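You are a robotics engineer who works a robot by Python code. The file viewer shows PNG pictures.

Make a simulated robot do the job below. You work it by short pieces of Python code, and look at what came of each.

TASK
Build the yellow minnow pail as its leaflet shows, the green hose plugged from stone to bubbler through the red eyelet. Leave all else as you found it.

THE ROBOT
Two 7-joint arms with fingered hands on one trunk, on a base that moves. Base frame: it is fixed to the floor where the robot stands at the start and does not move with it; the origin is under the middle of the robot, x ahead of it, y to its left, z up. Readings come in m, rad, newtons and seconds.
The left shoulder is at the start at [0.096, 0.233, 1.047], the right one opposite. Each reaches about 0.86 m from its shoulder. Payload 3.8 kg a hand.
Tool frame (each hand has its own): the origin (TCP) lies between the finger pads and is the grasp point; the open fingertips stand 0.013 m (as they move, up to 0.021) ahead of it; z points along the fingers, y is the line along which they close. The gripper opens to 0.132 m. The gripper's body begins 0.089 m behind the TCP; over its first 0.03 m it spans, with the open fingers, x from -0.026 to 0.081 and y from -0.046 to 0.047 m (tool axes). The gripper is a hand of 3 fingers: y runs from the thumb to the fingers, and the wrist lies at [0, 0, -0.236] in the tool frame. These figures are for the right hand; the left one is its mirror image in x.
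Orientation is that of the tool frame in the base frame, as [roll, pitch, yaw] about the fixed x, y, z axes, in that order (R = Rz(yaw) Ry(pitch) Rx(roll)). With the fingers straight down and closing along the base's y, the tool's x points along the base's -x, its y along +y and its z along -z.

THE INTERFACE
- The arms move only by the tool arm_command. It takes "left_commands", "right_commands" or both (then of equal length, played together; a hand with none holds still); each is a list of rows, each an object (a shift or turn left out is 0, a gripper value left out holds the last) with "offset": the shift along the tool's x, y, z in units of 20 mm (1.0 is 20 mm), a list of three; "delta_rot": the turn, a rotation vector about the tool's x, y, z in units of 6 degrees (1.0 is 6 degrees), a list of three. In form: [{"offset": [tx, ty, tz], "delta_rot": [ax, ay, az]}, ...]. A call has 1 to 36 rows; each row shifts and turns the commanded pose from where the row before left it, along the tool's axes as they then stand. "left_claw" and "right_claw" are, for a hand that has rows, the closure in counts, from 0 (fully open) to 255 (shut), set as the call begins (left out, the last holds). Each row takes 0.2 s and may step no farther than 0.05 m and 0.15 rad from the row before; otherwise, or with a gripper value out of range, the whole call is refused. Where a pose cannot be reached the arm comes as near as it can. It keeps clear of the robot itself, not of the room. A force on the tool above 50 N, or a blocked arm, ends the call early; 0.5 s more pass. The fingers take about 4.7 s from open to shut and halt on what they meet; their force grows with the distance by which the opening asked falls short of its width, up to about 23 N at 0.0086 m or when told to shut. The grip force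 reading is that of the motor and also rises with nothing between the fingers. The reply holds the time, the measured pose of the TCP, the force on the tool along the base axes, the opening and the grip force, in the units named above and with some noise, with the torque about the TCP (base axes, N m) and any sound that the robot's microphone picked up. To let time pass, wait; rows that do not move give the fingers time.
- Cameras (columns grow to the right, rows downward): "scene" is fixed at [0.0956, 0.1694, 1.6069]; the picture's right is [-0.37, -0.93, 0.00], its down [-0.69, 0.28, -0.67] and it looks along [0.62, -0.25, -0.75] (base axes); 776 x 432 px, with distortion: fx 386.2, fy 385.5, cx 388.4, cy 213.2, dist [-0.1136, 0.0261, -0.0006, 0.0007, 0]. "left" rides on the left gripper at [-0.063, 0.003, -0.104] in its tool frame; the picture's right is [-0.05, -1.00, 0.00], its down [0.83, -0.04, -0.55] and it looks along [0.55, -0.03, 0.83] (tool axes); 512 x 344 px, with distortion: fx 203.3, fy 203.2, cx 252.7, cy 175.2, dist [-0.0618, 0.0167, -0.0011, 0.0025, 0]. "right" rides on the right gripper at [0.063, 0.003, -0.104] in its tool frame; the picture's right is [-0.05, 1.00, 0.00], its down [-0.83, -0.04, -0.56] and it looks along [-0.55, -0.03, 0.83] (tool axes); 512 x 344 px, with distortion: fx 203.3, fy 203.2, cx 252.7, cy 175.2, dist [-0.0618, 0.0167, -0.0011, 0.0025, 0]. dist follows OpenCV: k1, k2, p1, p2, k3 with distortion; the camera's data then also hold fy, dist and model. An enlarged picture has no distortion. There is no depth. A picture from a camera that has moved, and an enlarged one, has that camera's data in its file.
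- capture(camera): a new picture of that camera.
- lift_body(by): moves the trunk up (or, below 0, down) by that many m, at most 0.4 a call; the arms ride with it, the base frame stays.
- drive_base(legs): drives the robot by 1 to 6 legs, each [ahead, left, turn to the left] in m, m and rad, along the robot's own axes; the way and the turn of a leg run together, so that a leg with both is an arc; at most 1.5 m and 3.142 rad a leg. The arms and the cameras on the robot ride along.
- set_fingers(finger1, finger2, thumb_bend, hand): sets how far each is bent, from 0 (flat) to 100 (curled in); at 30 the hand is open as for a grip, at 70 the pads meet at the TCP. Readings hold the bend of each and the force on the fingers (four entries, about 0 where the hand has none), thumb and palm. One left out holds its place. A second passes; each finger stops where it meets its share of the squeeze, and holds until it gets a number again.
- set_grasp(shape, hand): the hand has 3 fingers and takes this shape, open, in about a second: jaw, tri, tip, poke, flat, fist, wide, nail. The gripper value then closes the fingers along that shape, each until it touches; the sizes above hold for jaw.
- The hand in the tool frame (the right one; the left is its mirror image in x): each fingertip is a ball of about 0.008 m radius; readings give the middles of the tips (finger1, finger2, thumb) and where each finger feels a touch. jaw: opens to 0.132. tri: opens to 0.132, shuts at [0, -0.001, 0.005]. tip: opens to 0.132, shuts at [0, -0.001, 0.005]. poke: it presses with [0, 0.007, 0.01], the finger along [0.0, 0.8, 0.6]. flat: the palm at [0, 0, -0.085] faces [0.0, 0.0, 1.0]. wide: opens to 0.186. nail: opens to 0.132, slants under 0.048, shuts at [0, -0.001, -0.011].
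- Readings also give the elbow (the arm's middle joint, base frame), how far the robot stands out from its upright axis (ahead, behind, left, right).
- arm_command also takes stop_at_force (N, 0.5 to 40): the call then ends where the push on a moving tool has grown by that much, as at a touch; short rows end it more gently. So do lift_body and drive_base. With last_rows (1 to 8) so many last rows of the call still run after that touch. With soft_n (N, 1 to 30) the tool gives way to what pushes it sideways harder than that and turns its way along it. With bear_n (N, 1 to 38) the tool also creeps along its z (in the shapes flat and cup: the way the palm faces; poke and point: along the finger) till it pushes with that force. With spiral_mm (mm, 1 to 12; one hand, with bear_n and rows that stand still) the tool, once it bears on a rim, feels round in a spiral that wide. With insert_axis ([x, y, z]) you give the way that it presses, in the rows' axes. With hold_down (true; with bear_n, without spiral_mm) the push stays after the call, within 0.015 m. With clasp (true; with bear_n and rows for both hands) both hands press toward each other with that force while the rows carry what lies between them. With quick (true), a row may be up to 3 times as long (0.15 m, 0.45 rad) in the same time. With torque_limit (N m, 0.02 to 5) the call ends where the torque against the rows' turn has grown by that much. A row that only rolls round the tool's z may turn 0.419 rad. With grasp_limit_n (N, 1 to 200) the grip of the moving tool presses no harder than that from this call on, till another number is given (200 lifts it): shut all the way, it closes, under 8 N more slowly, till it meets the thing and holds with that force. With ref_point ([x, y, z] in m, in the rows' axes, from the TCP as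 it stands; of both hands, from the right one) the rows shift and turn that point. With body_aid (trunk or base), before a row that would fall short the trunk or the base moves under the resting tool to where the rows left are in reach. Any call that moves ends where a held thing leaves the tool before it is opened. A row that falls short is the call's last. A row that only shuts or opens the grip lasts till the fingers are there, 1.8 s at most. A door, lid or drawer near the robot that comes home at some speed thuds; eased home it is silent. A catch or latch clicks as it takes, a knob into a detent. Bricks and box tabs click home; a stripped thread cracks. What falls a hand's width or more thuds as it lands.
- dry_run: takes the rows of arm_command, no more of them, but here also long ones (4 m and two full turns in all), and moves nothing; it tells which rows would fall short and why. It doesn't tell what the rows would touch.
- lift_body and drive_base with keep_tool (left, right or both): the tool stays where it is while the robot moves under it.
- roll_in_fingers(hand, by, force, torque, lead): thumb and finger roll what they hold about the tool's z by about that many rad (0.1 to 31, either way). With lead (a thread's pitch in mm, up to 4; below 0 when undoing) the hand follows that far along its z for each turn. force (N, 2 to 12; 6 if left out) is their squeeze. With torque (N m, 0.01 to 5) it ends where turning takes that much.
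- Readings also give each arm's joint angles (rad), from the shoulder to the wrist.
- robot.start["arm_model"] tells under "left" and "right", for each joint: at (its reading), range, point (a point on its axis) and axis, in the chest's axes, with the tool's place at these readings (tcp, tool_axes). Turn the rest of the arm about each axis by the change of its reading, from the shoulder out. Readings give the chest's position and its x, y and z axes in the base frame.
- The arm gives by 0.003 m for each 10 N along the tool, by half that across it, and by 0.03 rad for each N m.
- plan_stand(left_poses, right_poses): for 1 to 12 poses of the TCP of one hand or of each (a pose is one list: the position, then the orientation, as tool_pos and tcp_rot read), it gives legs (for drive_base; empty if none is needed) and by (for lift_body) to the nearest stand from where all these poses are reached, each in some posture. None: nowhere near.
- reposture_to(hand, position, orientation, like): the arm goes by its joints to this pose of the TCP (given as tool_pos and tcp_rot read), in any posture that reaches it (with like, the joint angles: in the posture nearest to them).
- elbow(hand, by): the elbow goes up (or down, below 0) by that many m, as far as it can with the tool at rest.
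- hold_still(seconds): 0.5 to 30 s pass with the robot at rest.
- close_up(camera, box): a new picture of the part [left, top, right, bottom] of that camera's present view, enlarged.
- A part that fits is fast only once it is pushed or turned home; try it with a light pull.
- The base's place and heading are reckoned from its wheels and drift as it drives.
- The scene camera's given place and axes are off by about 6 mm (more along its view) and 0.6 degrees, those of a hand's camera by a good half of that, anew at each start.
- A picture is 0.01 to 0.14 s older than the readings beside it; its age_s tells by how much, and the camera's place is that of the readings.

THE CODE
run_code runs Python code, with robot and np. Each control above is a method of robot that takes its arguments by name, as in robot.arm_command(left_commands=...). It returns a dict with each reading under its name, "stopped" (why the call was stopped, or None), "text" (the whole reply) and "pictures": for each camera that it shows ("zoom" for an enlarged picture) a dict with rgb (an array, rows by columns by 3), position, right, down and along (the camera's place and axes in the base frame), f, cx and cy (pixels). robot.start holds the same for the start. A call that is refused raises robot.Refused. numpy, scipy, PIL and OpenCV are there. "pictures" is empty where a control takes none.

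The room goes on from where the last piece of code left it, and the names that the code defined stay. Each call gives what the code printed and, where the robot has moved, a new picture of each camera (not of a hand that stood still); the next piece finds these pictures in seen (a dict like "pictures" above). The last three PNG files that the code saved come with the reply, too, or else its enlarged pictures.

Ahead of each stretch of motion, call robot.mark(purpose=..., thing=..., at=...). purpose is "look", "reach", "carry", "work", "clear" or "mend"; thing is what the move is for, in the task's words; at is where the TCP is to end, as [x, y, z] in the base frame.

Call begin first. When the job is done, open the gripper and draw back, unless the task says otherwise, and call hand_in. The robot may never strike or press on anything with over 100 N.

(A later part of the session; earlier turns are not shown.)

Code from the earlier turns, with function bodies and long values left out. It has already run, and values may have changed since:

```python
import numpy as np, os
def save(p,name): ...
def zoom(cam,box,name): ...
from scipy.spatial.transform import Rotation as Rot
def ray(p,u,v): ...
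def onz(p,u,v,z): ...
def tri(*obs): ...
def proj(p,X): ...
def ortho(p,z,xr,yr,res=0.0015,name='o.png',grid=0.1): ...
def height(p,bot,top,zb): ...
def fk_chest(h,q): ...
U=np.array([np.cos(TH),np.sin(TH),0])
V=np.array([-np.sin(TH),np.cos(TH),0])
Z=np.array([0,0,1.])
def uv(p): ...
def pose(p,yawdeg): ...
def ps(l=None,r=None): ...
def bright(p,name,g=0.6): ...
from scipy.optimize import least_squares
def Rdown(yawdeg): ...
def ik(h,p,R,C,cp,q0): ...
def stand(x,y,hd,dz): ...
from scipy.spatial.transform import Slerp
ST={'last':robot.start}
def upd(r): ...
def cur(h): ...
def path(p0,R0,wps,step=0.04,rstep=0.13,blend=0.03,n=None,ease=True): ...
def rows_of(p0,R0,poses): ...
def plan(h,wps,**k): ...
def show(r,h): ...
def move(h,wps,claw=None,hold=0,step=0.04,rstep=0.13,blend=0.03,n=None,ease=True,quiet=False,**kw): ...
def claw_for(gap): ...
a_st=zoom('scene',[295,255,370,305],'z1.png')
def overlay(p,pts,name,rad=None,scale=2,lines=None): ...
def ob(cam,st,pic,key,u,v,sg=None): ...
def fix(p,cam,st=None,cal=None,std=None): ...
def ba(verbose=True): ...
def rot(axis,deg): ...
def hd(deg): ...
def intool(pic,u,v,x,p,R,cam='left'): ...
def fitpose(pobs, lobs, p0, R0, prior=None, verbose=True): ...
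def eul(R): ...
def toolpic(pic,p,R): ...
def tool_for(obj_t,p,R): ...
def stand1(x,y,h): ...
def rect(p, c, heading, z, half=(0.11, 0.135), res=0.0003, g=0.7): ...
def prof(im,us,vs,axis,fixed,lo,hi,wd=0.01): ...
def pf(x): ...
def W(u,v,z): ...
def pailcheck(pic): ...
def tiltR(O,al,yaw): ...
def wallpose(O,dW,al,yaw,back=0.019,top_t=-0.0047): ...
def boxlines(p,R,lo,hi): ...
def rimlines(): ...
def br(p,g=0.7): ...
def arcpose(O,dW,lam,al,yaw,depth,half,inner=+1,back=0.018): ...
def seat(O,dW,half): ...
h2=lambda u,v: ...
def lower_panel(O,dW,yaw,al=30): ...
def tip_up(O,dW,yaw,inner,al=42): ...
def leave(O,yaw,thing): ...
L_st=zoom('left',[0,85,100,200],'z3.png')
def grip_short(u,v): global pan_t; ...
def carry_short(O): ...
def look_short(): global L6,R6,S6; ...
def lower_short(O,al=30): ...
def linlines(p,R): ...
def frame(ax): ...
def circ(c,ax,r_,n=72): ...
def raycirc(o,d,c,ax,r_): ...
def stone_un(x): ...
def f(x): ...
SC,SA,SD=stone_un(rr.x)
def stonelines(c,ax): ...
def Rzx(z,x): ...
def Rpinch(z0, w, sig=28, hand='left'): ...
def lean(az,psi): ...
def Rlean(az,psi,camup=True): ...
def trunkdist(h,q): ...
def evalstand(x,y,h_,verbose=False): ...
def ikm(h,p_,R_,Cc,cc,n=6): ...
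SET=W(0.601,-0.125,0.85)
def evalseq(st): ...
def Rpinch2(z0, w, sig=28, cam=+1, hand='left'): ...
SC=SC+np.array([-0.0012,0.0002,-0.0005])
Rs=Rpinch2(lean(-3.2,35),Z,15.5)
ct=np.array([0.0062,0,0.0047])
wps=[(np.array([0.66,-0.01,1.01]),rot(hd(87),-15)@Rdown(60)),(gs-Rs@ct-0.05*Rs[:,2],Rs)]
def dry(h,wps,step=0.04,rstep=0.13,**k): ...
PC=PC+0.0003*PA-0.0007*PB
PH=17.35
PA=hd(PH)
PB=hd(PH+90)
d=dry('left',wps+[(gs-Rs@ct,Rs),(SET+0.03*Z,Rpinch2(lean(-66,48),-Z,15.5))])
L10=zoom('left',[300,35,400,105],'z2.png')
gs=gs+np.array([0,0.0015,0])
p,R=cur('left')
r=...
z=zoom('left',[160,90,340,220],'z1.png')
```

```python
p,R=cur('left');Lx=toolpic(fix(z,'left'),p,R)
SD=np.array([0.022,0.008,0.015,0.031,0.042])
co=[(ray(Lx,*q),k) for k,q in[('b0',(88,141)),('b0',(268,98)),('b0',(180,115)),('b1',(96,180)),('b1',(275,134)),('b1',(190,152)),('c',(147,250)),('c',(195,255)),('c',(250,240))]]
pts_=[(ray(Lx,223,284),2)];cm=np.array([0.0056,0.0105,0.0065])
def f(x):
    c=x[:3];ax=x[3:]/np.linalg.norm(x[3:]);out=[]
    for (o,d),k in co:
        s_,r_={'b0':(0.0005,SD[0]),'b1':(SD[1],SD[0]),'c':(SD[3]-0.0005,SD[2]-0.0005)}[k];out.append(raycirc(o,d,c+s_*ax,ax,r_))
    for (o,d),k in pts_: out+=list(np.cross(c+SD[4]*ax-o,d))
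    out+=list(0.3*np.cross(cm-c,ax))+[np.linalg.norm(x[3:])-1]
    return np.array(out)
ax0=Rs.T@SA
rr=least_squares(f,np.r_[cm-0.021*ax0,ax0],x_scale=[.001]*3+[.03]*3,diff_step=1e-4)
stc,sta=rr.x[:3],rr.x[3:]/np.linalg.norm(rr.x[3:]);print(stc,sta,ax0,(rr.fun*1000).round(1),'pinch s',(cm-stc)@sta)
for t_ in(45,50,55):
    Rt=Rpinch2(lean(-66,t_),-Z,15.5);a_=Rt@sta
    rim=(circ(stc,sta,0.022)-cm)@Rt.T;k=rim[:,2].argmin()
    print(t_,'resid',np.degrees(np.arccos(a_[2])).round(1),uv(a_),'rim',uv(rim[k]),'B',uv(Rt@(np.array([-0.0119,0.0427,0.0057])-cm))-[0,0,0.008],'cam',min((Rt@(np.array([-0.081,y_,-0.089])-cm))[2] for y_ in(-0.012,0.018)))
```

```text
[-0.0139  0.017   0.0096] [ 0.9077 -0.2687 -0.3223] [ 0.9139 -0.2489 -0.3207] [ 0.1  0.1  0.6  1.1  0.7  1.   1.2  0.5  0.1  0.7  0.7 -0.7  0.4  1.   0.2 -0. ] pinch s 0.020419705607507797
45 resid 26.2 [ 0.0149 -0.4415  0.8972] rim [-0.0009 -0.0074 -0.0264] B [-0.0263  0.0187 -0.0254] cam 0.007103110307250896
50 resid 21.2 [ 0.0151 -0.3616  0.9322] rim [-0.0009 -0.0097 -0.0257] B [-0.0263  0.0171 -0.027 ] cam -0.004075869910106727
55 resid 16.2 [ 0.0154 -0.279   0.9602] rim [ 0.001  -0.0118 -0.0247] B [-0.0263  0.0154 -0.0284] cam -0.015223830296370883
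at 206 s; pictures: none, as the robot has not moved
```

```python
Rt=Rpinch2(lean(-66,45),-Z,15.5);pc_=W(0.62,-0.32,0.819+0.0264)
robot.mark(purpose='carry',thing='stone',at=[float(x) for x in pc_-Rt@cm])
Rm=Slerp([0,1],Rot.from_matrix([R,Rt]))(0.5).as_matrix()
wps=[(W(0.60,-0.2,0.915),Rm),(pc_-Rt@cm+0.022*Z,Rt)]
d=dry('left',wps+[(pc_-Rt@cm,Rt)])
if 'every row' in d['text']:
    r=move('left',wps,rstep=0.12,blend=0.06)
p,R=cur('left');print(r['left_fingertips'])
S10=zoom('scene',[320,175,410,260],'z1.png');overlay(fix(S10,'scene',0),[],'z1.png',lines=stonelines(p+R@stc,R@sta),scale=1)
z=zoom('left',[160,90,340,220],'z2.png')
```

```text
every row is in reach
left fingertips at the last pose, as now bent (base frame): [[0.665, -0.031, 0.829], [0.678, -0.048, 0.845], [0.716, -0.027, 0.848]]
t 210.4 stop: None
  left pos [ 0.7044 -0.0264  0.8698] rpy [-165.2  -42.9  -87.3] F [-0.3, 0.0, -1.2] T [0.03, -0.02, 0.0] gap 0.0402 gf 8.4 ff [0.1, 8.5, 0.0, 0.0, 8.5, 0.0] bend [49.0, 55.0, 69.0] q [1.435, 1.522, -1.471, 1.812, -0.717, 0.651, 0.044]
  > left_touch: [-, [0.0096, 0.026, 0.0084], [0.0019, -0.0049, 0.0037]]
  > left joints allow a turn about the tool's z of: [3.316, -3.665]
[[-0.0119, 0.0427, 0.0057], [0.0122, 0.0312, 0.0092], [-0.0007, -0.0117, 0.0048]]
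at 210 s; pictures: scene, left, z1.png, z2.png
```

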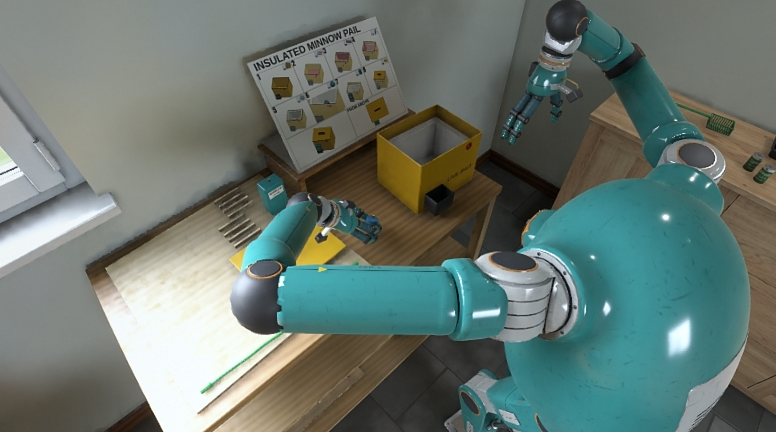

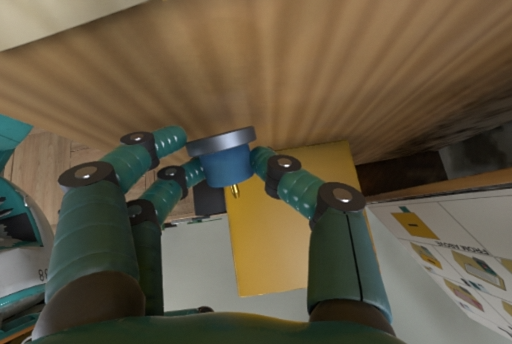

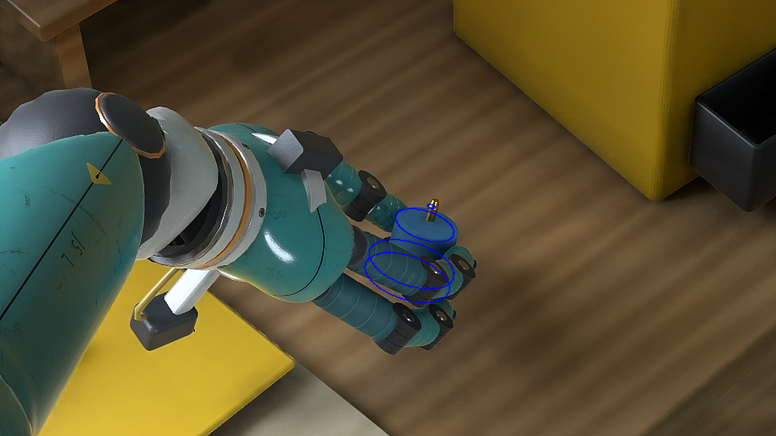

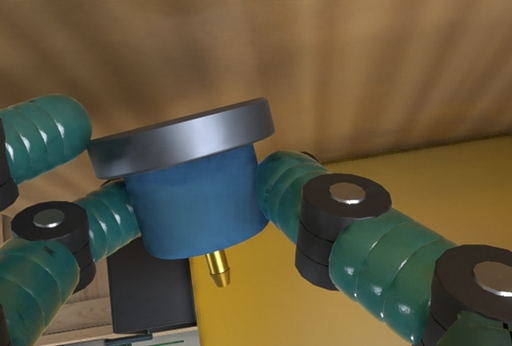

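```python
r=move('left',[(pc_-Rt@cm-0.006*Z,Rt)],step=0.004,stop_at_force=1.8)
p,R=cur('left');print('rim z',((circ(stc,sta,0.022))@R.T+p)[:,2].min())
if r['stopped']:
    robot.mark(purpose='clear',thing='stone',at=[float(x) for x in p+0.003*Z])
    r=move('left',[(p+0.003*Z,R)],claw=claw_for(0.09),n=4,hold=3)
z=zoom('left',[160,90,340,220],'z2.png');S10=zoom('scene',[320,175,410,260],'z1.png')
```

```text
t 212.4 stop: stopped in row 8 (left hand): the force on the tool changed by as much as was asked; the commanded pose now lies on the row's line, as far along as the tool got
  left pos [ 0.7034 -0.0271  0.849 ] rpy [-165.4  -42.9  -87.2] F [-0.9, 1.1, -0.3] T [-0.01, 0.0, -0.01] gap 0.0402 gf 8.8 ff [1.6, 7.9, 0.2, 0.1, 8.1, 0.0] bend [49.0, 55.0, 69.0] q [1.393, 1.489, -1.47, 1.789, -0.717, 0.627, 0.01]
  > left_touch: [[-0.015, 0.0439, 0.0131], [0.0089, 0.0264, 0.0079], [0.0015, -0.004, 0.0036]]
  > left joints allow a turn about the tool's z of: [3.316, -3.84]
  > stopped in row 8 (left hand): the force on the tool changed by as much as was asked; the commanded pose now lies on the row's line, as far along as the tool got
rim z 0.8198276525662326
t 218.9 stop: None
  left pos [ 0.7048 -0.0269  0.854 ] rpy [-165.6  -42.9  -86.9] F [-0.3, -0.1, 1.8] T [-0.05, 0.16, 0.02] gap 0.1055 gf 0.0 ff [2.0, 0.1, 0.0, 0.0, 0.1, 0.0] bend [31.0, 43.0, 41.0] q [1.4, 1.494, -1.468, 1.789, -0.717, 0.637, 0.019]
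  > left_touch: [[-0.0161, 0.0796, 0.0121], -, -]
  > left joints allow a turn about the tool's z of: [3.316, -3.84]
at 219 s; pictures: scene, left, z2.png, z1.png
```

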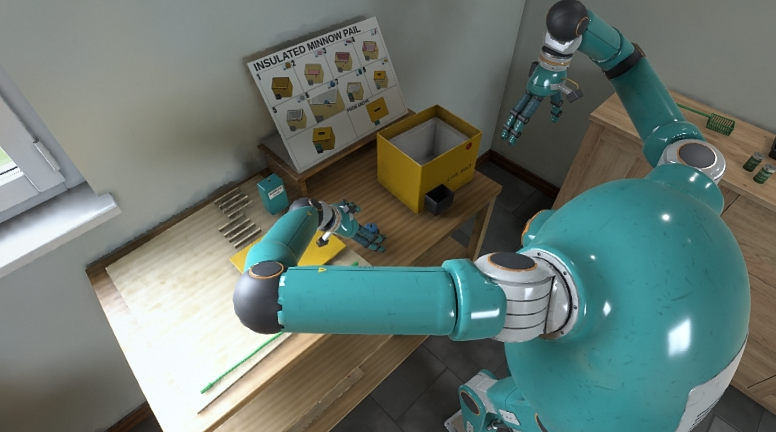

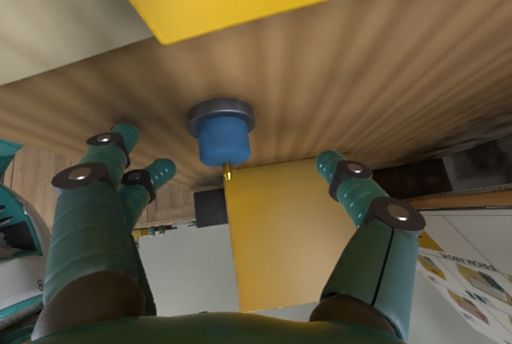

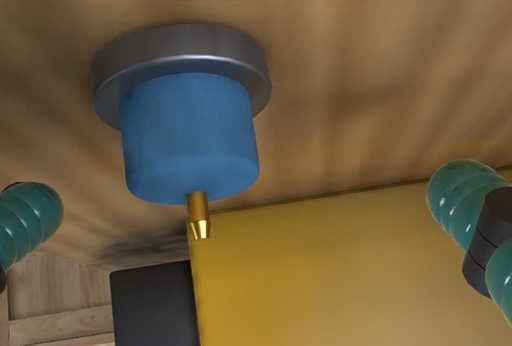

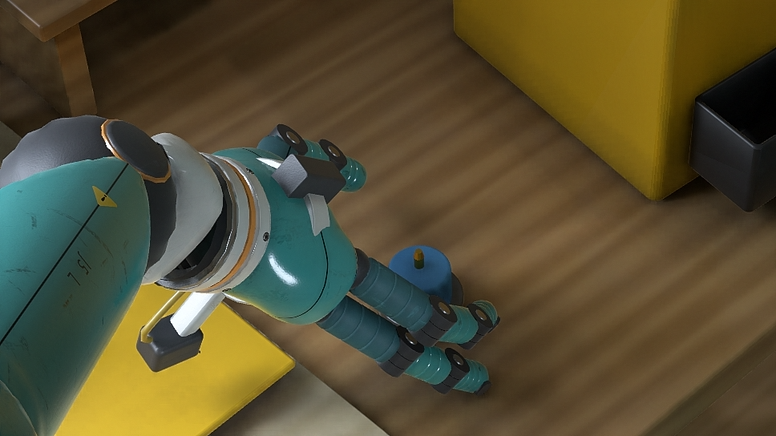

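```python
L11=z;S11=S10
x,e_=tri((fix(S11,'scene',0),418,252),(fix(L11,'left'),200,236));print('nipple tip',x,uv(x),e_);NIP=x
print('nip base',tri((fix(S11,'scene',0),419,265),(fix(L11,'left'),197,194)))
Sx=fix(a_st,'scene',0);La=fix(L_st,'left',1);Lb=fix(L10,'left')
m0,e0=tri((Sx,610,63),(La,270,317),(Lb,311,103));m1,e1=tri((Sx,544,125),(La,244,277),(Lb,196,208));print(m0,e0,m1,e1)
m0=onz(Lb,311,103,0.8333);m1=onz(Lb,196,208,0.8333);md=(m0-m1)/np.linalg.norm(m0-m1);az=np.degrees(np.arctan2(md[1],md[0]));print(m0,m1,az)
Rs=Rpinch2(lean(az,45),Z,28,cam=-1);ct=np.array([-0.0062,0,0.0046])
nA=np.cross(Rs[:,2],Z);nA/=np.linalg.norm(nA);print('n',uv(nA))
gs=m0-0.0155*md;gs[2]=0.8365
robot.mark(purpose='reach',thing='green hose',at=[float(x) for x in gs-Rs@ct])
p,R=cur('left')
wps=[(p+0.03*Z+0.012*V,R),(p+0.045*Z+0.06*V-0.015*U,Slerp([0,1],Rot.from_matrix([R,Rs]))(0.5).as_matrix()),(gs-Rs@ct+0.03*Z,Rs)]
d=dry('left',wps+[(gs-Rs@ct,Rs),(gs+0.06*Z,Rpinch2(lean(az,10),hd(az),28,cam=-1)),(NIP+0.03*Z,Rpinch2(lean(95,45),-Z,28,cam=-1))])
if 'every row' in d['text']:
    r=move('left',wps,claw=claw_for(0.068),step=0.02,rstep=0.1,blend=0.02)
    r=upd(robot.set_fingers(finger1=62,thumb_bend=68,hand='left'));print(r['left_fingertips'])
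```

```text
nipple tip [ 0.6936 -0.0337  0.8619] [ 0.6188 -0.3151  0.8619] [0.0005, 0.0005]
nip base (array([ 0.694 , -0.0341,  0.8514]), [0.0004, 0.0004])
[0.6164 0.0292 0.833 ] [0.0009, 0.0014, 0.0007] [0.6036 0.0532 0.833 ] [0.001, 0.0018, 0.0011]
[0.6162 0.0302 0.8333] [0.6033 0.0545 0.8333] -61.91842849674306
n [-0.9977 -0.0677  0.    ]
every row is in reach
left fingertips at the last pose, as now bent (base frame): [[0.625, -0.052, 0.869], [0.654, -0.059, 0.862], [0.739, -0.009, 0.906]]
t 221.6 stop: None
  left pos [0.6126 0.0434 0.871 ] rpy [155.2 -38.8 -25.2] F [0.1, -0.5, 0.1] T [0.03, -0.02, 0.01] gap 0.0673 gf 0.0 ff [0.0, 0.1, 0.1, 0.0, 0.1, 0.1] bend [49.0, 50.0, 50.0] q [1.311, 1.84, -1.534, 1.976, -0.476, 0.627, 0.469]
  > left joints allow a turn about the tool's z of: [3.491, -2.618]
[[-0.0123, 0.0201, 0.0058], [0.0117, 0.0424, 0.005], [-0.0007, -0.0135, 0.0052]]
at 223 s; pictures: scene, left
```

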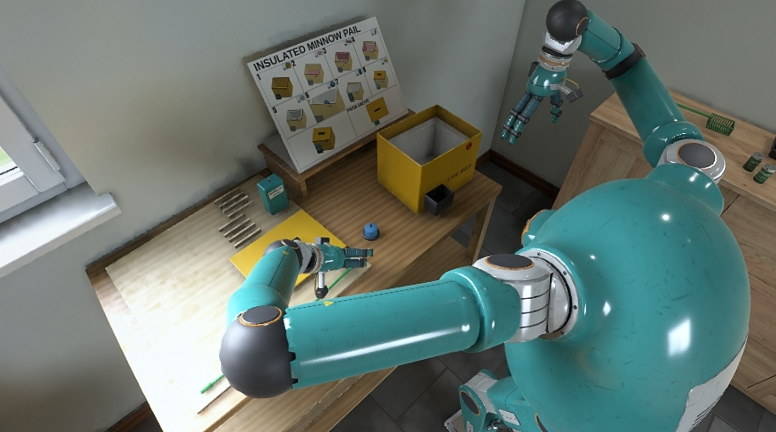

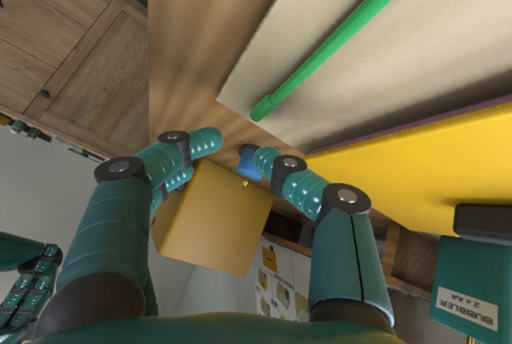

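```python
z=zoom('left',[190,70,330,190],'z1.png');Lx=fix(z,'left')
overlay(Lx,[m0,m1],'z1.png',rad=0.0053)
th=np.array([-0.0003,-0.0127,0.0045])
tp=gs-0.0150*nA-Rs@th
r=move('left',[(tp+0.008*Z,Rs)],step=0.008,stop_at_force=2);print(r['left_fingertips'])
z=zoom('left',[190,90,330,200],'z2.png');Lx=fix(z,'left');overlay(Lx,[m0,m1],'z2.png',rad=0.0053)
```

```text
t 224.1 stop: None
  left pos [0.6114 0.0463 0.8531] rpy [154.6 -38.8 -24.9] F [-0.1, -0.8, 0.3] T [-0.02, -0.02, 0.01] gap 0.0204 gf 0.0 ff [0.0, 0.0, 0.0, 0.1, 0.0, 0.0] bend [62.0, 50.0, 68.0] q [1.271, 1.801, -1.541, 1.943, -0.436, 0.611, 0.401]
  > left joints allow a turn about the tool's z of: [3.491, -2.618]
[[-0.0123, 0.0201, 0.0058], [0.0117, 0.0424, 0.005], [-0.0003, -0.0112, 0.0041]]
at 224 s; pictures: scene, left, z1.png, z2.png
```

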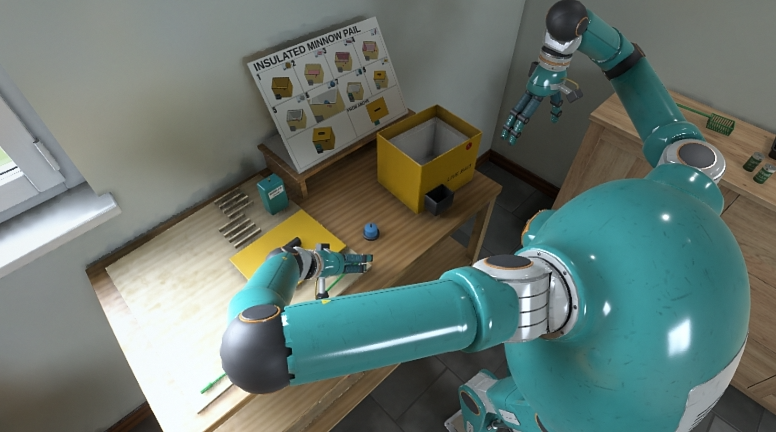

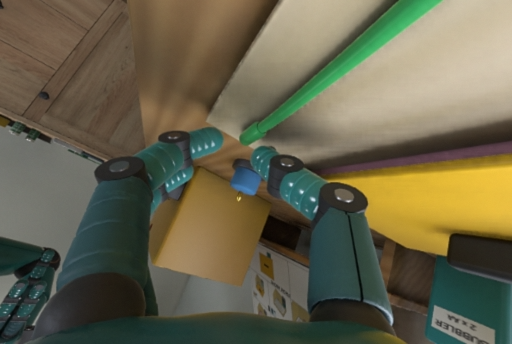

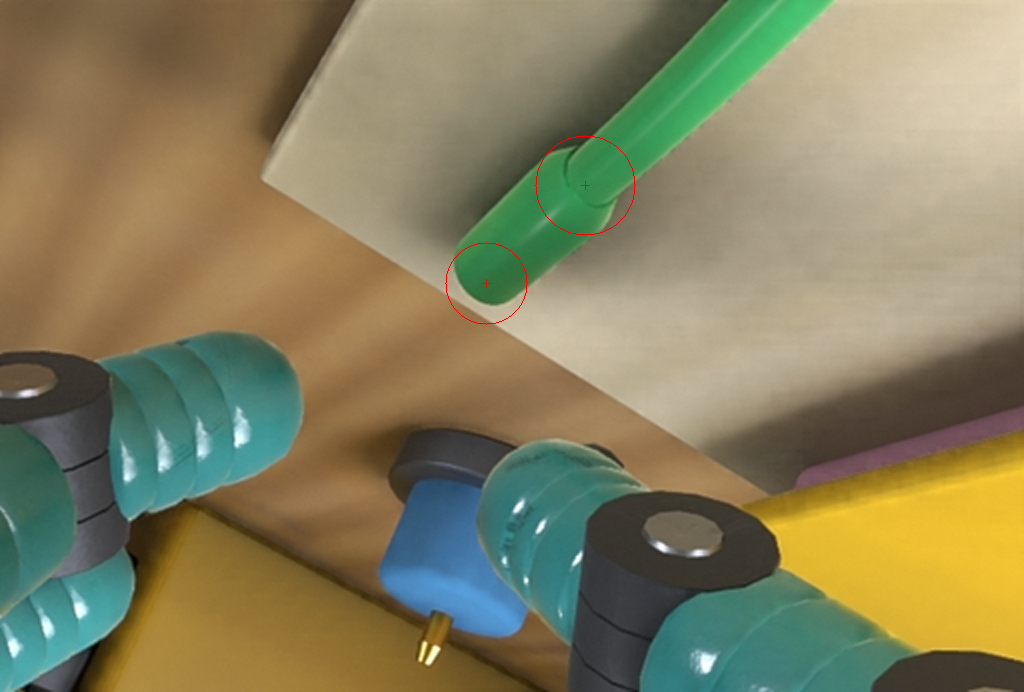

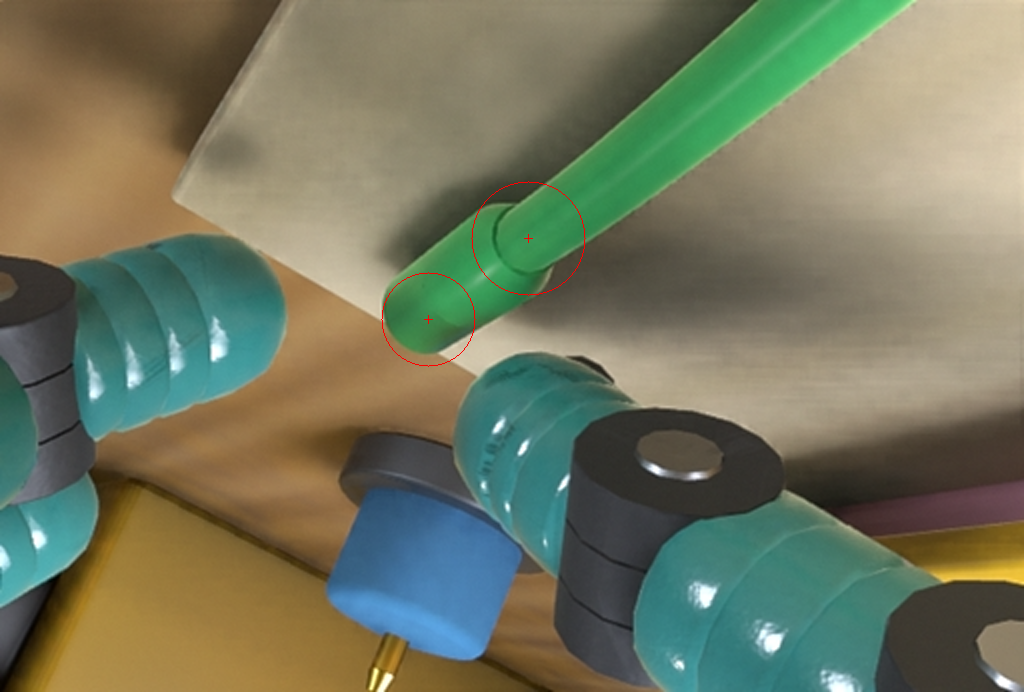

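```python
th=np.array([-0.0003,-0.0112,0.0041]);tp=gs-0.0148*nA-Rs@th
r=move('left',[(tp-0.004*Z,Rs)],step=0.002,stop_at_force=1.5,grasp_limit_n=20)
p,R=cur('left');print([p+R@np.array(t_) for t_ in r['left_fingertips']],r['left_fingertips'])
r=upd(robot.set_fingers(finger1=74,thumb_bend=70,hand='left'));show(r,'left');print(r['left_fingertips'])
z=zoom('left',[190,90,330,200],'z2.png')
```

```text
t 225.9 stop: stopped in row 6 (left hand): the force on the tool changed by as much as was asked; the commanded pose now lies on the row's line, as far along as the tool got
  left pos [0.6137 0.0443 0.8474] rpy [154.6 -38.8 -24.8] F [0.0, 0.3, 1.2] T [0.01, -0.03, 0.02] gap 0.0209 gf 0.5 ff [0.0, 0.0, 0.0, 0.0, 0.9, 0.1] bend [62.0, 50.0, 67.0] q [1.262, 1.785, -1.541, 1.932, -0.433, 0.604, 0.393]
  > left_touch: [-, -, [-0.0051, -0.0149, 0.014]]
  > left joints allow a turn about the tool's z of: [3.491, -2.967]
  > stopped in row 6 (left hand): the force on the tool changed by as much as was asked; the commanded pose now lies on the row's line, as far along as the tool got
[array([0.5944, 0.0305, 0.8423]), array([0.5972, 0.0074, 0.8654]), array([0.6232, 0.0513, 0.8404])] [[-0.0123, 0.0201, 0.0058], [0.0117, 0.0424, 0.005], [0.0, -0.0132, 0.0037]]
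t 227.3 stop: None
  left pos [0.613  0.0453 0.8474] rpy [155.  -38.8 -24.7] F [-1.3, -0.1, 4.3] T [0.02, 0.02, 0.05] gap 0.0012 gf 4.5 ff [5.0, 0.0, 0.0, 0.1, 4.9, 0.1] bend [75.0, 50.0, 67.0] q [1.262, 1.794, -1.541, 1.944, -0.44, 0.59, 0.401]
  > left_touch: [[-0.0109, -0.0048, 0.0067], -, [-0.0059, -0.01, 0.0065]]
[[-0.0122, -0.0026, -0.0017], [0.0117, 0.0424, 0.005], [0.0001, -0.0118, 0.004]]
at 227 s; pictures: scene, left, z2.png
```

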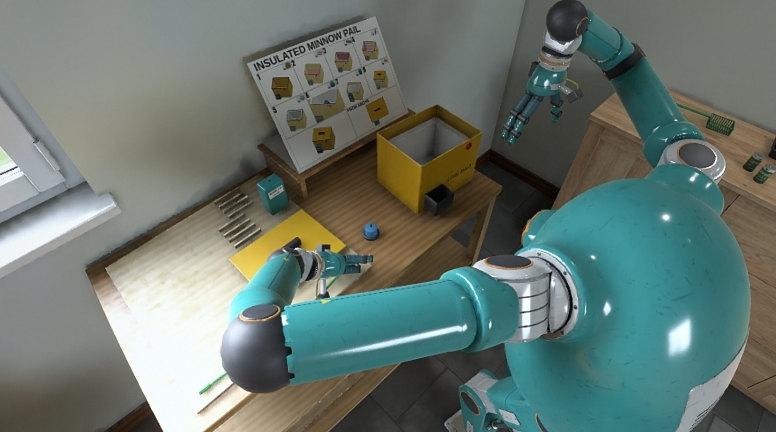

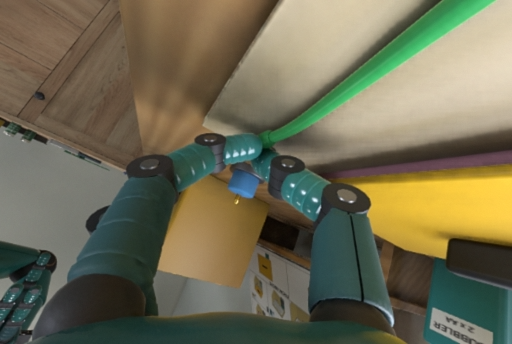

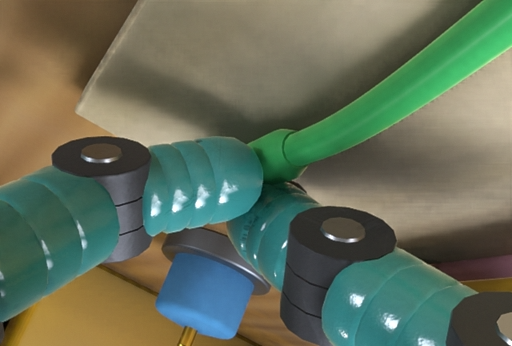

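```python
p,R=cur('left');print(uv(p+R@np.array([-0.0109,-0.0048,0.0067])),uv(p+R@np.array([-0.0059,-0.01,0.0065])))
robot.mark(purpose='mend',thing='green hose',at=[float(x) for x in p-0.042*V])
r=move('left',[(p-0.042*V,R)],step=0.005)
z=zoom('left',[170,60,400,220],'z2.png');S10=zoom('scene',[315,220,395,295],'z1.png')
```

```text
[ 0.5766 -0.2064  0.8343] [ 0.5836 -0.2071  0.8358]
t 230.2 stop: stopped in row 8 (left hand): the held thing left the tool; the commanded pose is now the measured one
  left pos [0.6274 0.0133 0.8507] rpy [155.1 -39.1 -24.9] F [0.9, -2.0, 4.8] T [0.02, -0.08, -0.05] gap 0.0097 gf 3.0 ff [0.0, 0.0, 0.1, 0.0, 5.5, 0.0] bend [74.0, 50.0, 68.0] q [1.309, 1.745, -1.543, 1.993, -0.55, 0.524, 0.552]
  > left_touch: [-, -, [-0.0061, -0.0215, 0.0139]]
  > left joints allow a turn about the tool's z of: [4.014, -2.967]
  > stopped in row 8 (left hand): the held thing left the tool; the commanded pose is now the measured one
at 230 s; pictures: scene, left, z2.png, z1.png
```

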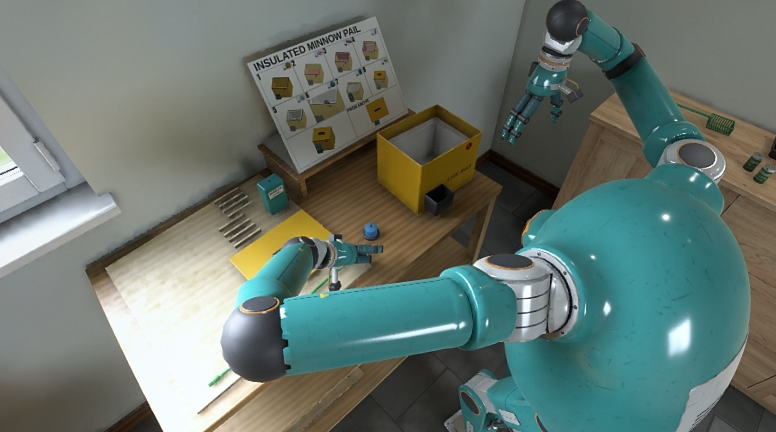

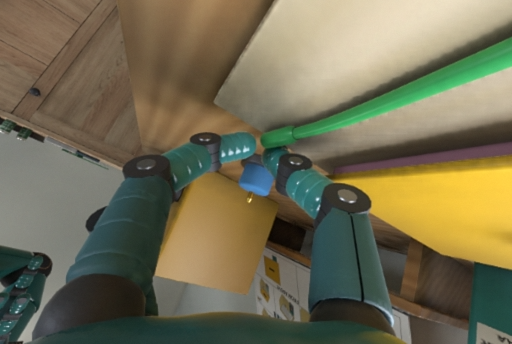

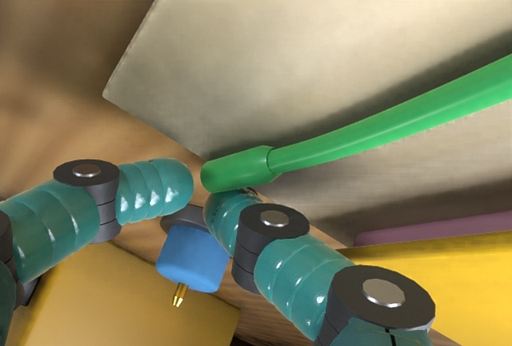

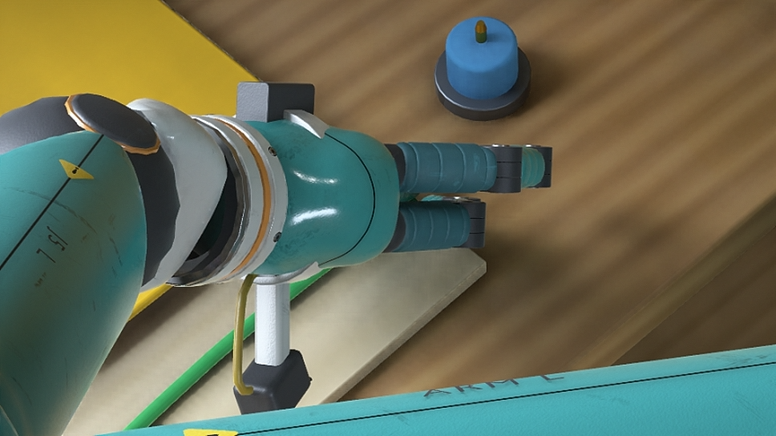

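```python
Lx=fix(z,'left');m0=onz(Lx,211,177,0.833);m1=onz(Lx,277,160,0.833);md=(m0-m1)/np.linalg.norm(m0-m1);az=np.degrees(np.arctan2(md[1],md[0]));print(uv(m0),uv(m1),az,np.linalg.norm(m0-m1))
p,R=cur('left')
Rn=Rdown(az+180);gs=m0-0.0195*md
for h_ in(60,40,20,-5):
    print(h_);d=dry('left',[(p+0.025*Z,R),(gs+0.02*Z,Rn),(gs,Rn),(gs+0.06*Z,Rn),(NIP+0.04*Z,Rzx(hd(h_),-Z)),(NIP+0.008*Z,None)])
    L=ST['last'];Cc=np.array(L['chest axes']).T;cc=np.array(L['chest position']);q=np.array(L['left_joint angles'])
    for pk,Rk in path(p,R,[(gs+0.06*Z,Rn),(NIP+0.008*Z,Rzx(hd(h_),-Z))],step=0.1,rstep=0.3,blend=0): q,e_=ik('left',pk,Rk,Cc,cc,q)
    print(q.round(2),round(e_,3),'elbow',Cc@fk_chest('left',q)[2][3]+cc)
```

```text
[ 0.5843 -0.2433  0.833 ] [ 0.5885 -0.2162  0.833 ] -74.66038409723589 0.027494652758685994
60
every row is in reach
left fingertips at the last pose, as now bent (base frame): [[0.692, -0.03, 0.88], [0.66, -0.007, 0.856], [0.7, -0.032, 0.868]]
[ 2.01  0.18 -2.46  1.79 -1.96  1.99  1.55] 0.0 elbow [ 0.6025 -0.127   1.1461]
40
every row is in reach
left fingertips at the last pose, as now bent (base frame): [[0.693, -0.03, 0.88], [0.67, 0.003, 0.856], [0.7, -0.036, 0.868]]
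[ 2.03  0.22 -2.55  2.03 -2.27  1.99  1.63] 0.015 elbow [ 0.6035 -0.1157  1.1575]
20
left hand would fall short: row 26, 27, 28 (row 26: joint 3, 6 at its end (1 is at the shoulder); short by 0.002 m and 0.052 rad; another posture of the arm reaches the last pose; with body_aid the robot looks for a place from which the rows are in reach)
left fingertips at the last pose, as now bent (base frame): [[0.694, -0.03, 0.879], [0.684, 0.009, 0.856], [0.699, -0.038, 0.867]]
[ 1.99  0.47 -2.55  2.17 -2.84  1.99  1.39] 0.051 elbow [ 0.5994 -0.0338  1.1649]
-5
left hand would fall short: row 21, 22, 24, 25, 26, 27, 28, 29, 30 (row 21: joint 3, 4 at its end (1 is at the shoulder); short by 0.002 m and 0.052 rad; another posture of the arm reaches the last pose; with body_aid the robot looks for a place from which the rows are in reach)
left fingertips at the last pose, as now bent (base frame): [[0.695, -0.031, 0.88], [0.702, 0.009, 0.856], [0.697, -0.044, 0.868]]
[ 2.09  0.35 -2.55  2.28 -2.84  1.99  1.39] 0.134 elbow [ 0.6024 -0.081   1.1885]
at 234 s; pictures: scene, left
```

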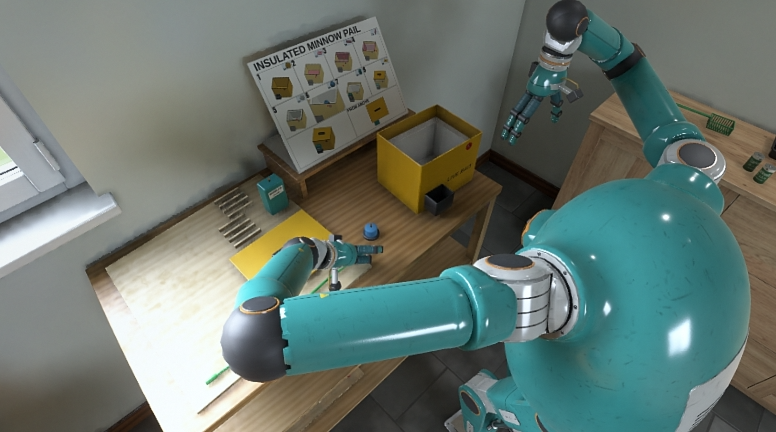

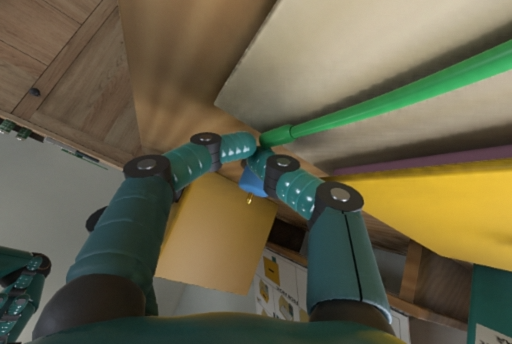

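```python
p,R=cur('left')
robot.mark(purpose='mend',thing='green hose',at=[float(x) for x in gs])
r=move('left',[(p+0.02*Z,R),(gs+0.04*Z,Rn)],step=0.02,rstep=0.12,blend=0.01,quiet=True);print(r['stopped'])
r=upd(robot.set_grasp(shape='nail',hand='left'))
r=move('left',[(gs+0.028*Z,Rn)],claw=claw_for(0.022),n=6,hold=10);print(r['left_fingertips'])
z=zoom('left',[170,60,340,220],'z2.png');S10=zoom('scene',[315,220,395,295],'z1.png')
```

```text
None
t 240.5 stop: None
  left pos [0.6256 0.0368 0.8615] rpy [-179.9    0.3  -74.7] F [0.3, -0.3, 0.1] T [-0.01, 0.02, 0.01] gap 0.0223 gf 0.0 ff [0.0, 0.1, 0.0, 0.0, 0.0, 0.0] bend [69.0, 69.0, 52.0] q [1.703, 1.499, -1.585, 2.058, -1.539, 1.218, 1.023]
  > left joints allow a turn about the tool's z of: [4.014, -1.92]
[[-0.0119, 0.0179, -0.0105], [0.0121, 0.0194, -0.0108], [0.0004, -0.0211, -0.0114]]
at 241 s; pictures: scene, left, z2.png, z1.png
```

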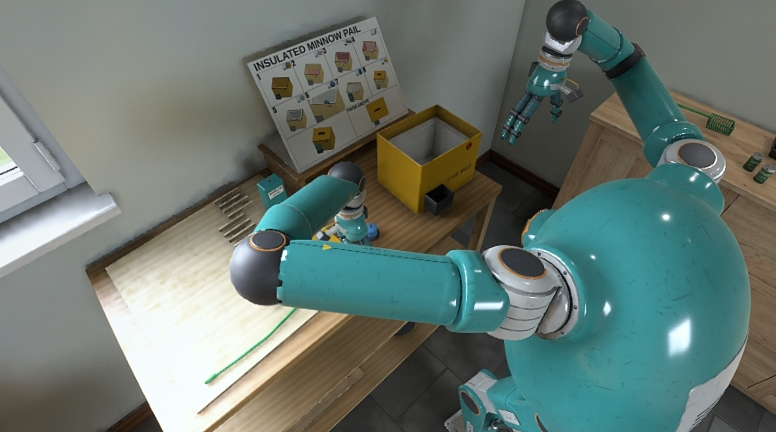

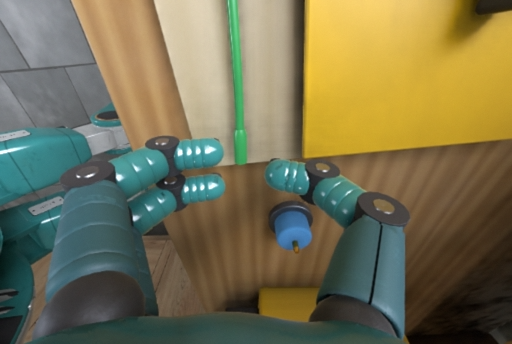

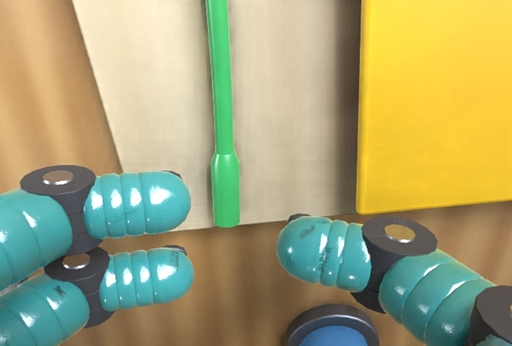

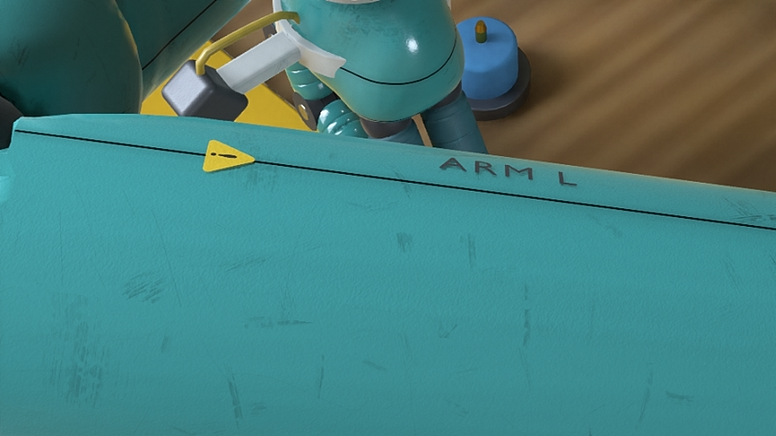

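```python
Lx=fix(z,'left');m0=onz(Lx,226.5,223,0.8335);m1=onz(Lx,224,152.5,0.8335);md=(m0-m1)/np.linalg.norm(m0-m1);az=np.degrees(np.arctan2(md[1],md[0]));print(uv(m0),uv(m1),az,np.linalg.norm(m0-m1))
Rn=Rdown(az+180);gs=m0-0.0198*md;gs[2]=0.829
robot.mark(purpose='reach',thing='green hose',at=[float(x) for x in gs])
r=move('left',[(gs+0.010*Z,Rn),(gs-0.006*Z,Rn)],claw=claw_for(0.018),step=0.004,blend=0.002,stop_at_force=2.0);print(r['left_fingertips'])
z=zoom('left',[170,90,340,220],'z2.png')
```

```text
[ 0.5792 -0.2406  0.8335] [ 0.5819 -0.2138  0.8335] -71.70169307641036 0.026958466671044106
t 243.5 stop: stopped in row 11 (left hand): the force on the tool changed by as much as was asked; the commanded pose now lies on the row's line, as far along as the tool got
  left pos [0.6222 0.0364 0.8251] rpy [179.7  -0.1 -72. ] F [-0.3, -0.2, 0.4] T [-0.02, 0.02, -0.02] gap 0.0181 gf 0.1 ff [0.1, 0.0, 0.1, 0.1, 0.2, 0.0] bend [70.0, 70.0, 54.0] q [1.628, 1.466, -1.606, 2.046, -1.606, 1.15, 1.091]
  > left joints allow a turn about the tool's z of: [4.014, -1.92]
  > stopped in row 11 (left hand): the force on the tool changed by as much as was asked; the commanded pose now lies on the row's line, as far along as the tool got
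[[-0.0107, 0.0171, -0.0106], [0.012, 0.0167, -0.0107], [0.0, -0.0176, -0.0121]]
at 244 s; pictures: scene, left, z2.png
```

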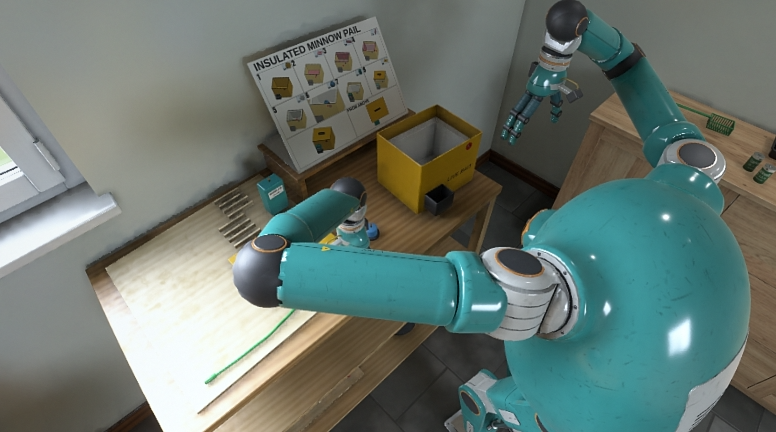

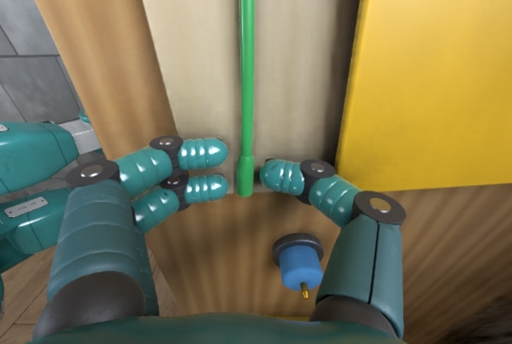

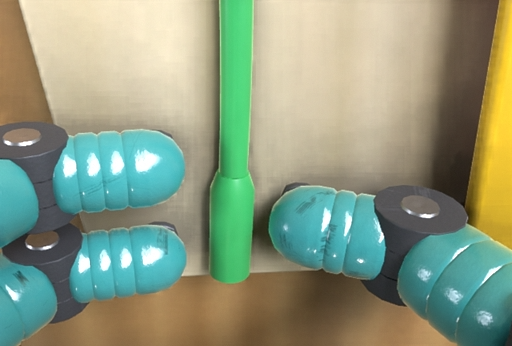

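```python
p,R=cur('left');Lx=fix(z,'left')
a0=R.T@(onz(Lx,230,277,0.8307)-p);a1=R.T@(onz(Lx,233,173,0.8307)-p);print(a0,a1)
dx=np.clip(a0[0]-0.0200,-0.004,0.004)
if abs(dx)>0.0012: r=move('left',[(p+dx*R[:,0],R)],step=0.002)
r=move('left',[],claw=255,hold=8,grasp_limit_n=6,bear_n=2);print(r['left_fingertips'])
z=zoom('left',[170,90,340,220],'z2.png')
```

```text
[ 0.0207  0.0012 -0.0056] [-0.008   0.0014 -0.0056]
t 246.1 stop: None
  left pos [0.6223 0.0369 0.825 ] rpy [179.8  -0.2 -72. ] F [0.2, -0.3, 2.0] T [0.0, -0.05, 0.01] gap 0.0036 gf 6.0 ff [2.2, 2.5, 0.1, 0.0, 5.0, 0.0] bend [74.0, 74.0, 89.0] q [1.627, 1.466, -1.604, 2.044, -1.606, 1.148, 1.089]
  > left_touch: [[-0.0103, 0.0053, -0.0068], [0.0107, 0.0031, -0.0094], [-0.0002, -0.0061, -0.0091]]
  > left joints allow a turn about the tool's z of: [4.014, -1.92]
[[-0.0125, 0.0083, -0.0109], [0.0118, 0.0088, -0.0114], [0.0004, -0.0124, -0.0125]]
at 246 s; pictures: scene, left, z2.png
```

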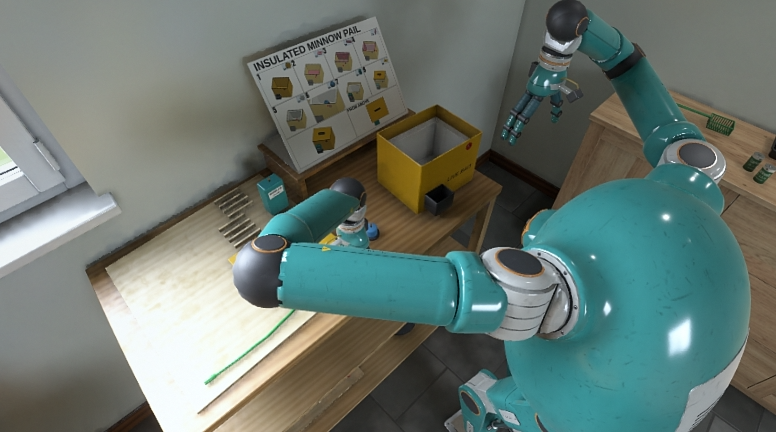

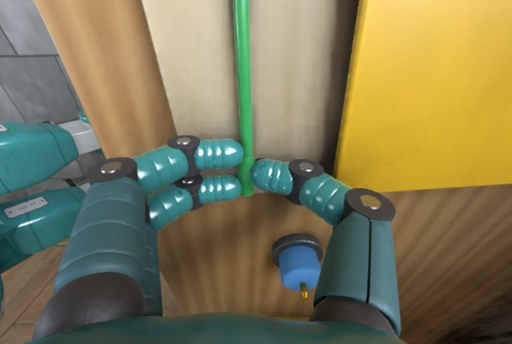

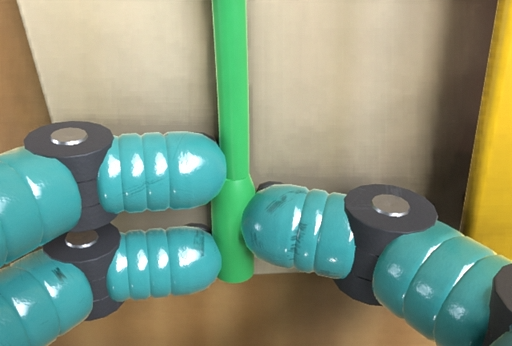

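```python
r=move('left',[],claw=255,hold=3,grasp_limit_n=10)
robot.mark(purpose='carry',thing='green hose',at=[float(x) for x in NIP+0.01*Z])
p,R=cur('left')
r=move('left',[(p+0.03*Z,R)],step=0.008);print(r['left_fingertips'])
z=zoom('left',[170,90,340,220],'z2.png')
```

```text
t 247.0 stop: None
  left pos [0.6223 0.0369 0.8249] rpy [179.8  -0.2 -72. ] F [0.1, 0.3, 3.1] T [0.02, 0.0, 0.01] gap 0.0033 gf 5.1 ff [2.7, 4.2, 0.1, 0.0, 8.2, 0.0] bend [74.0, 74.0, 89.0] q [1.627, 1.466, -1.604, 2.044, -1.606, 1.148, 1.089]
  > left_touch: [[-0.0113, 0.0035, -0.0083], [0.0116, 0.0031, -0.0085], [-0.0006, -0.0049, -0.009]]
  > left joints allow a turn about the tool's z of: [4.014, -1.92]
t 248.3 stop: None
  left pos [0.6209 0.0365 0.8553] rpy [179.8  -0.2 -72. ] F [-0.8, 0.2, 0.4] T [-0.03, 0.04, -0.03] gap 0.0028 gf 5.0 ff [1.1, 2.6, 0.0, 0.0, 4.9, 0.0] bend [74.0, 74.0, 88.0] q [1.669, 1.504, -1.567, 2.068, -1.552, 1.208, 1.075]
  > left_touch: [[-0.009, 0.0033, -0.0079], [0.0111, 0.003, -0.0077], [0.0, -0.0061, -0.0076]]
  > left joints allow a turn about the tool's z of: [4.014, -1.92]
[[-0.0124, 0.0093, -0.0097], [0.0118, 0.0078, -0.0111], [0.0001, -0.0127, -0.0118]]
at 248 s; pictures: scene, left, z2.png
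```

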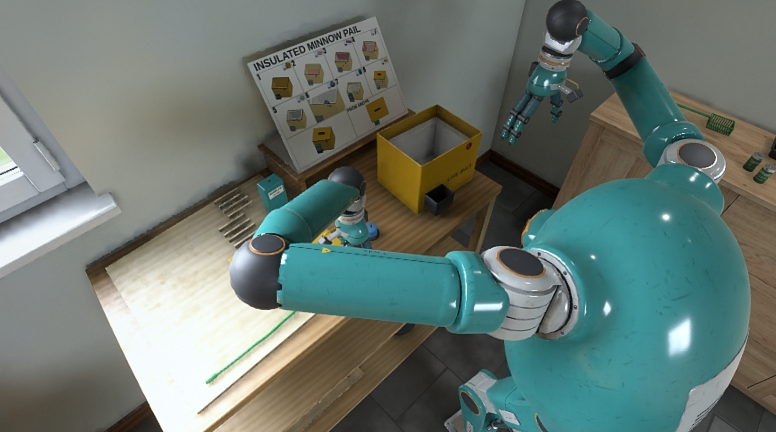

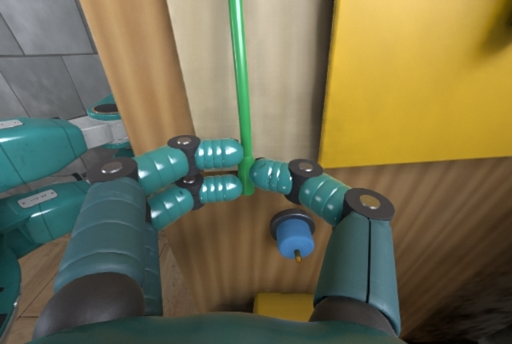

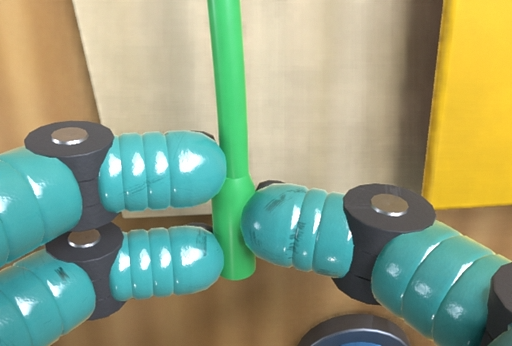

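```python
p,R=cur('left');Lt=toolpic(fix(z,'left'),p,R)
mo=onz(Lt,239,274,-0.0063);re=onz(Lt,235,175,-0.0063);print(mo,re)
sa=(mo-re)/np.linalg.norm(mo-re)
def align(R,a_t,want):
    a=R@a_t;v=np.cross(a,want);return Rot.from_rotvec(v/np.linalg.norm(v)*np.arctan2(np.linalg.norm(v),a@want)).as_matrix()@R
Rp=align(Rzx(hd(58),-Z),sa,-Z)
hv=NIP+0.010*Z-Rp@mo
wps=[(0.5*(p+hv)+0.035*Z,Slerp([0,1],Rot.from_matrix([R,Rp]))(0.45).as_matrix()),(hv+0.015*Z,Rp),(hv,Rp)]
d=dry('left',wps+[(hv-0.025*Z,Rp)])
if 'every row' in d['text']:
    r=move('left',wps,step=0.012,rstep=0.1,blend=0.012);print(r['left_fingertips'])
z=zoom('left',[170,110,340,240],'z2.png');S10=zoom('scene',[335,195,405,255],'z1.png');R10=zoom('right',[400,100,480,160],'z3.png')
```

```text
[ 0.0169 -0.0023 -0.0063] [-0.0096 -0.0004 -0.0063]
every row is in reach
left fingertips at the last pose, as now bent (base frame): [[0.684, -0.032, 0.875], [0.683, -0.032, 0.851], [0.7, -0.044, 0.862]]
t 252.8 stop: None
  left pos [ 0.6972 -0.0277  0.8868] rpy [ 84.9  85.6 142.8] F [0.4, 0.0, 0.3] T [0.02, 0.01, 0.0] gap 0.0028 gf 4.6 ff [1.2, 2.5, 0.0, 0.0, 4.9, 0.1] bend [74.0, 74.0, 88.0] q [2.073, 0.183, -2.492, 1.864, -1.963, 1.951, 1.504]
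  > left_touch: [[-0.0092, 0.0025, -0.0083], [0.0113, 0.003, -0.0073], [0.0013, -0.0057, -0.0079]]
  > left joints allow a turn about the tool's z of: [4.538, -1.396]
[[-0.0124, 0.0093, -0.0097], [0.0118, 0.0078, -0.0111], [0.0001, -0.0127, -0.0118]]
at 253 s; pictures: scene, left, z2.png, z1.png, z3.png
```

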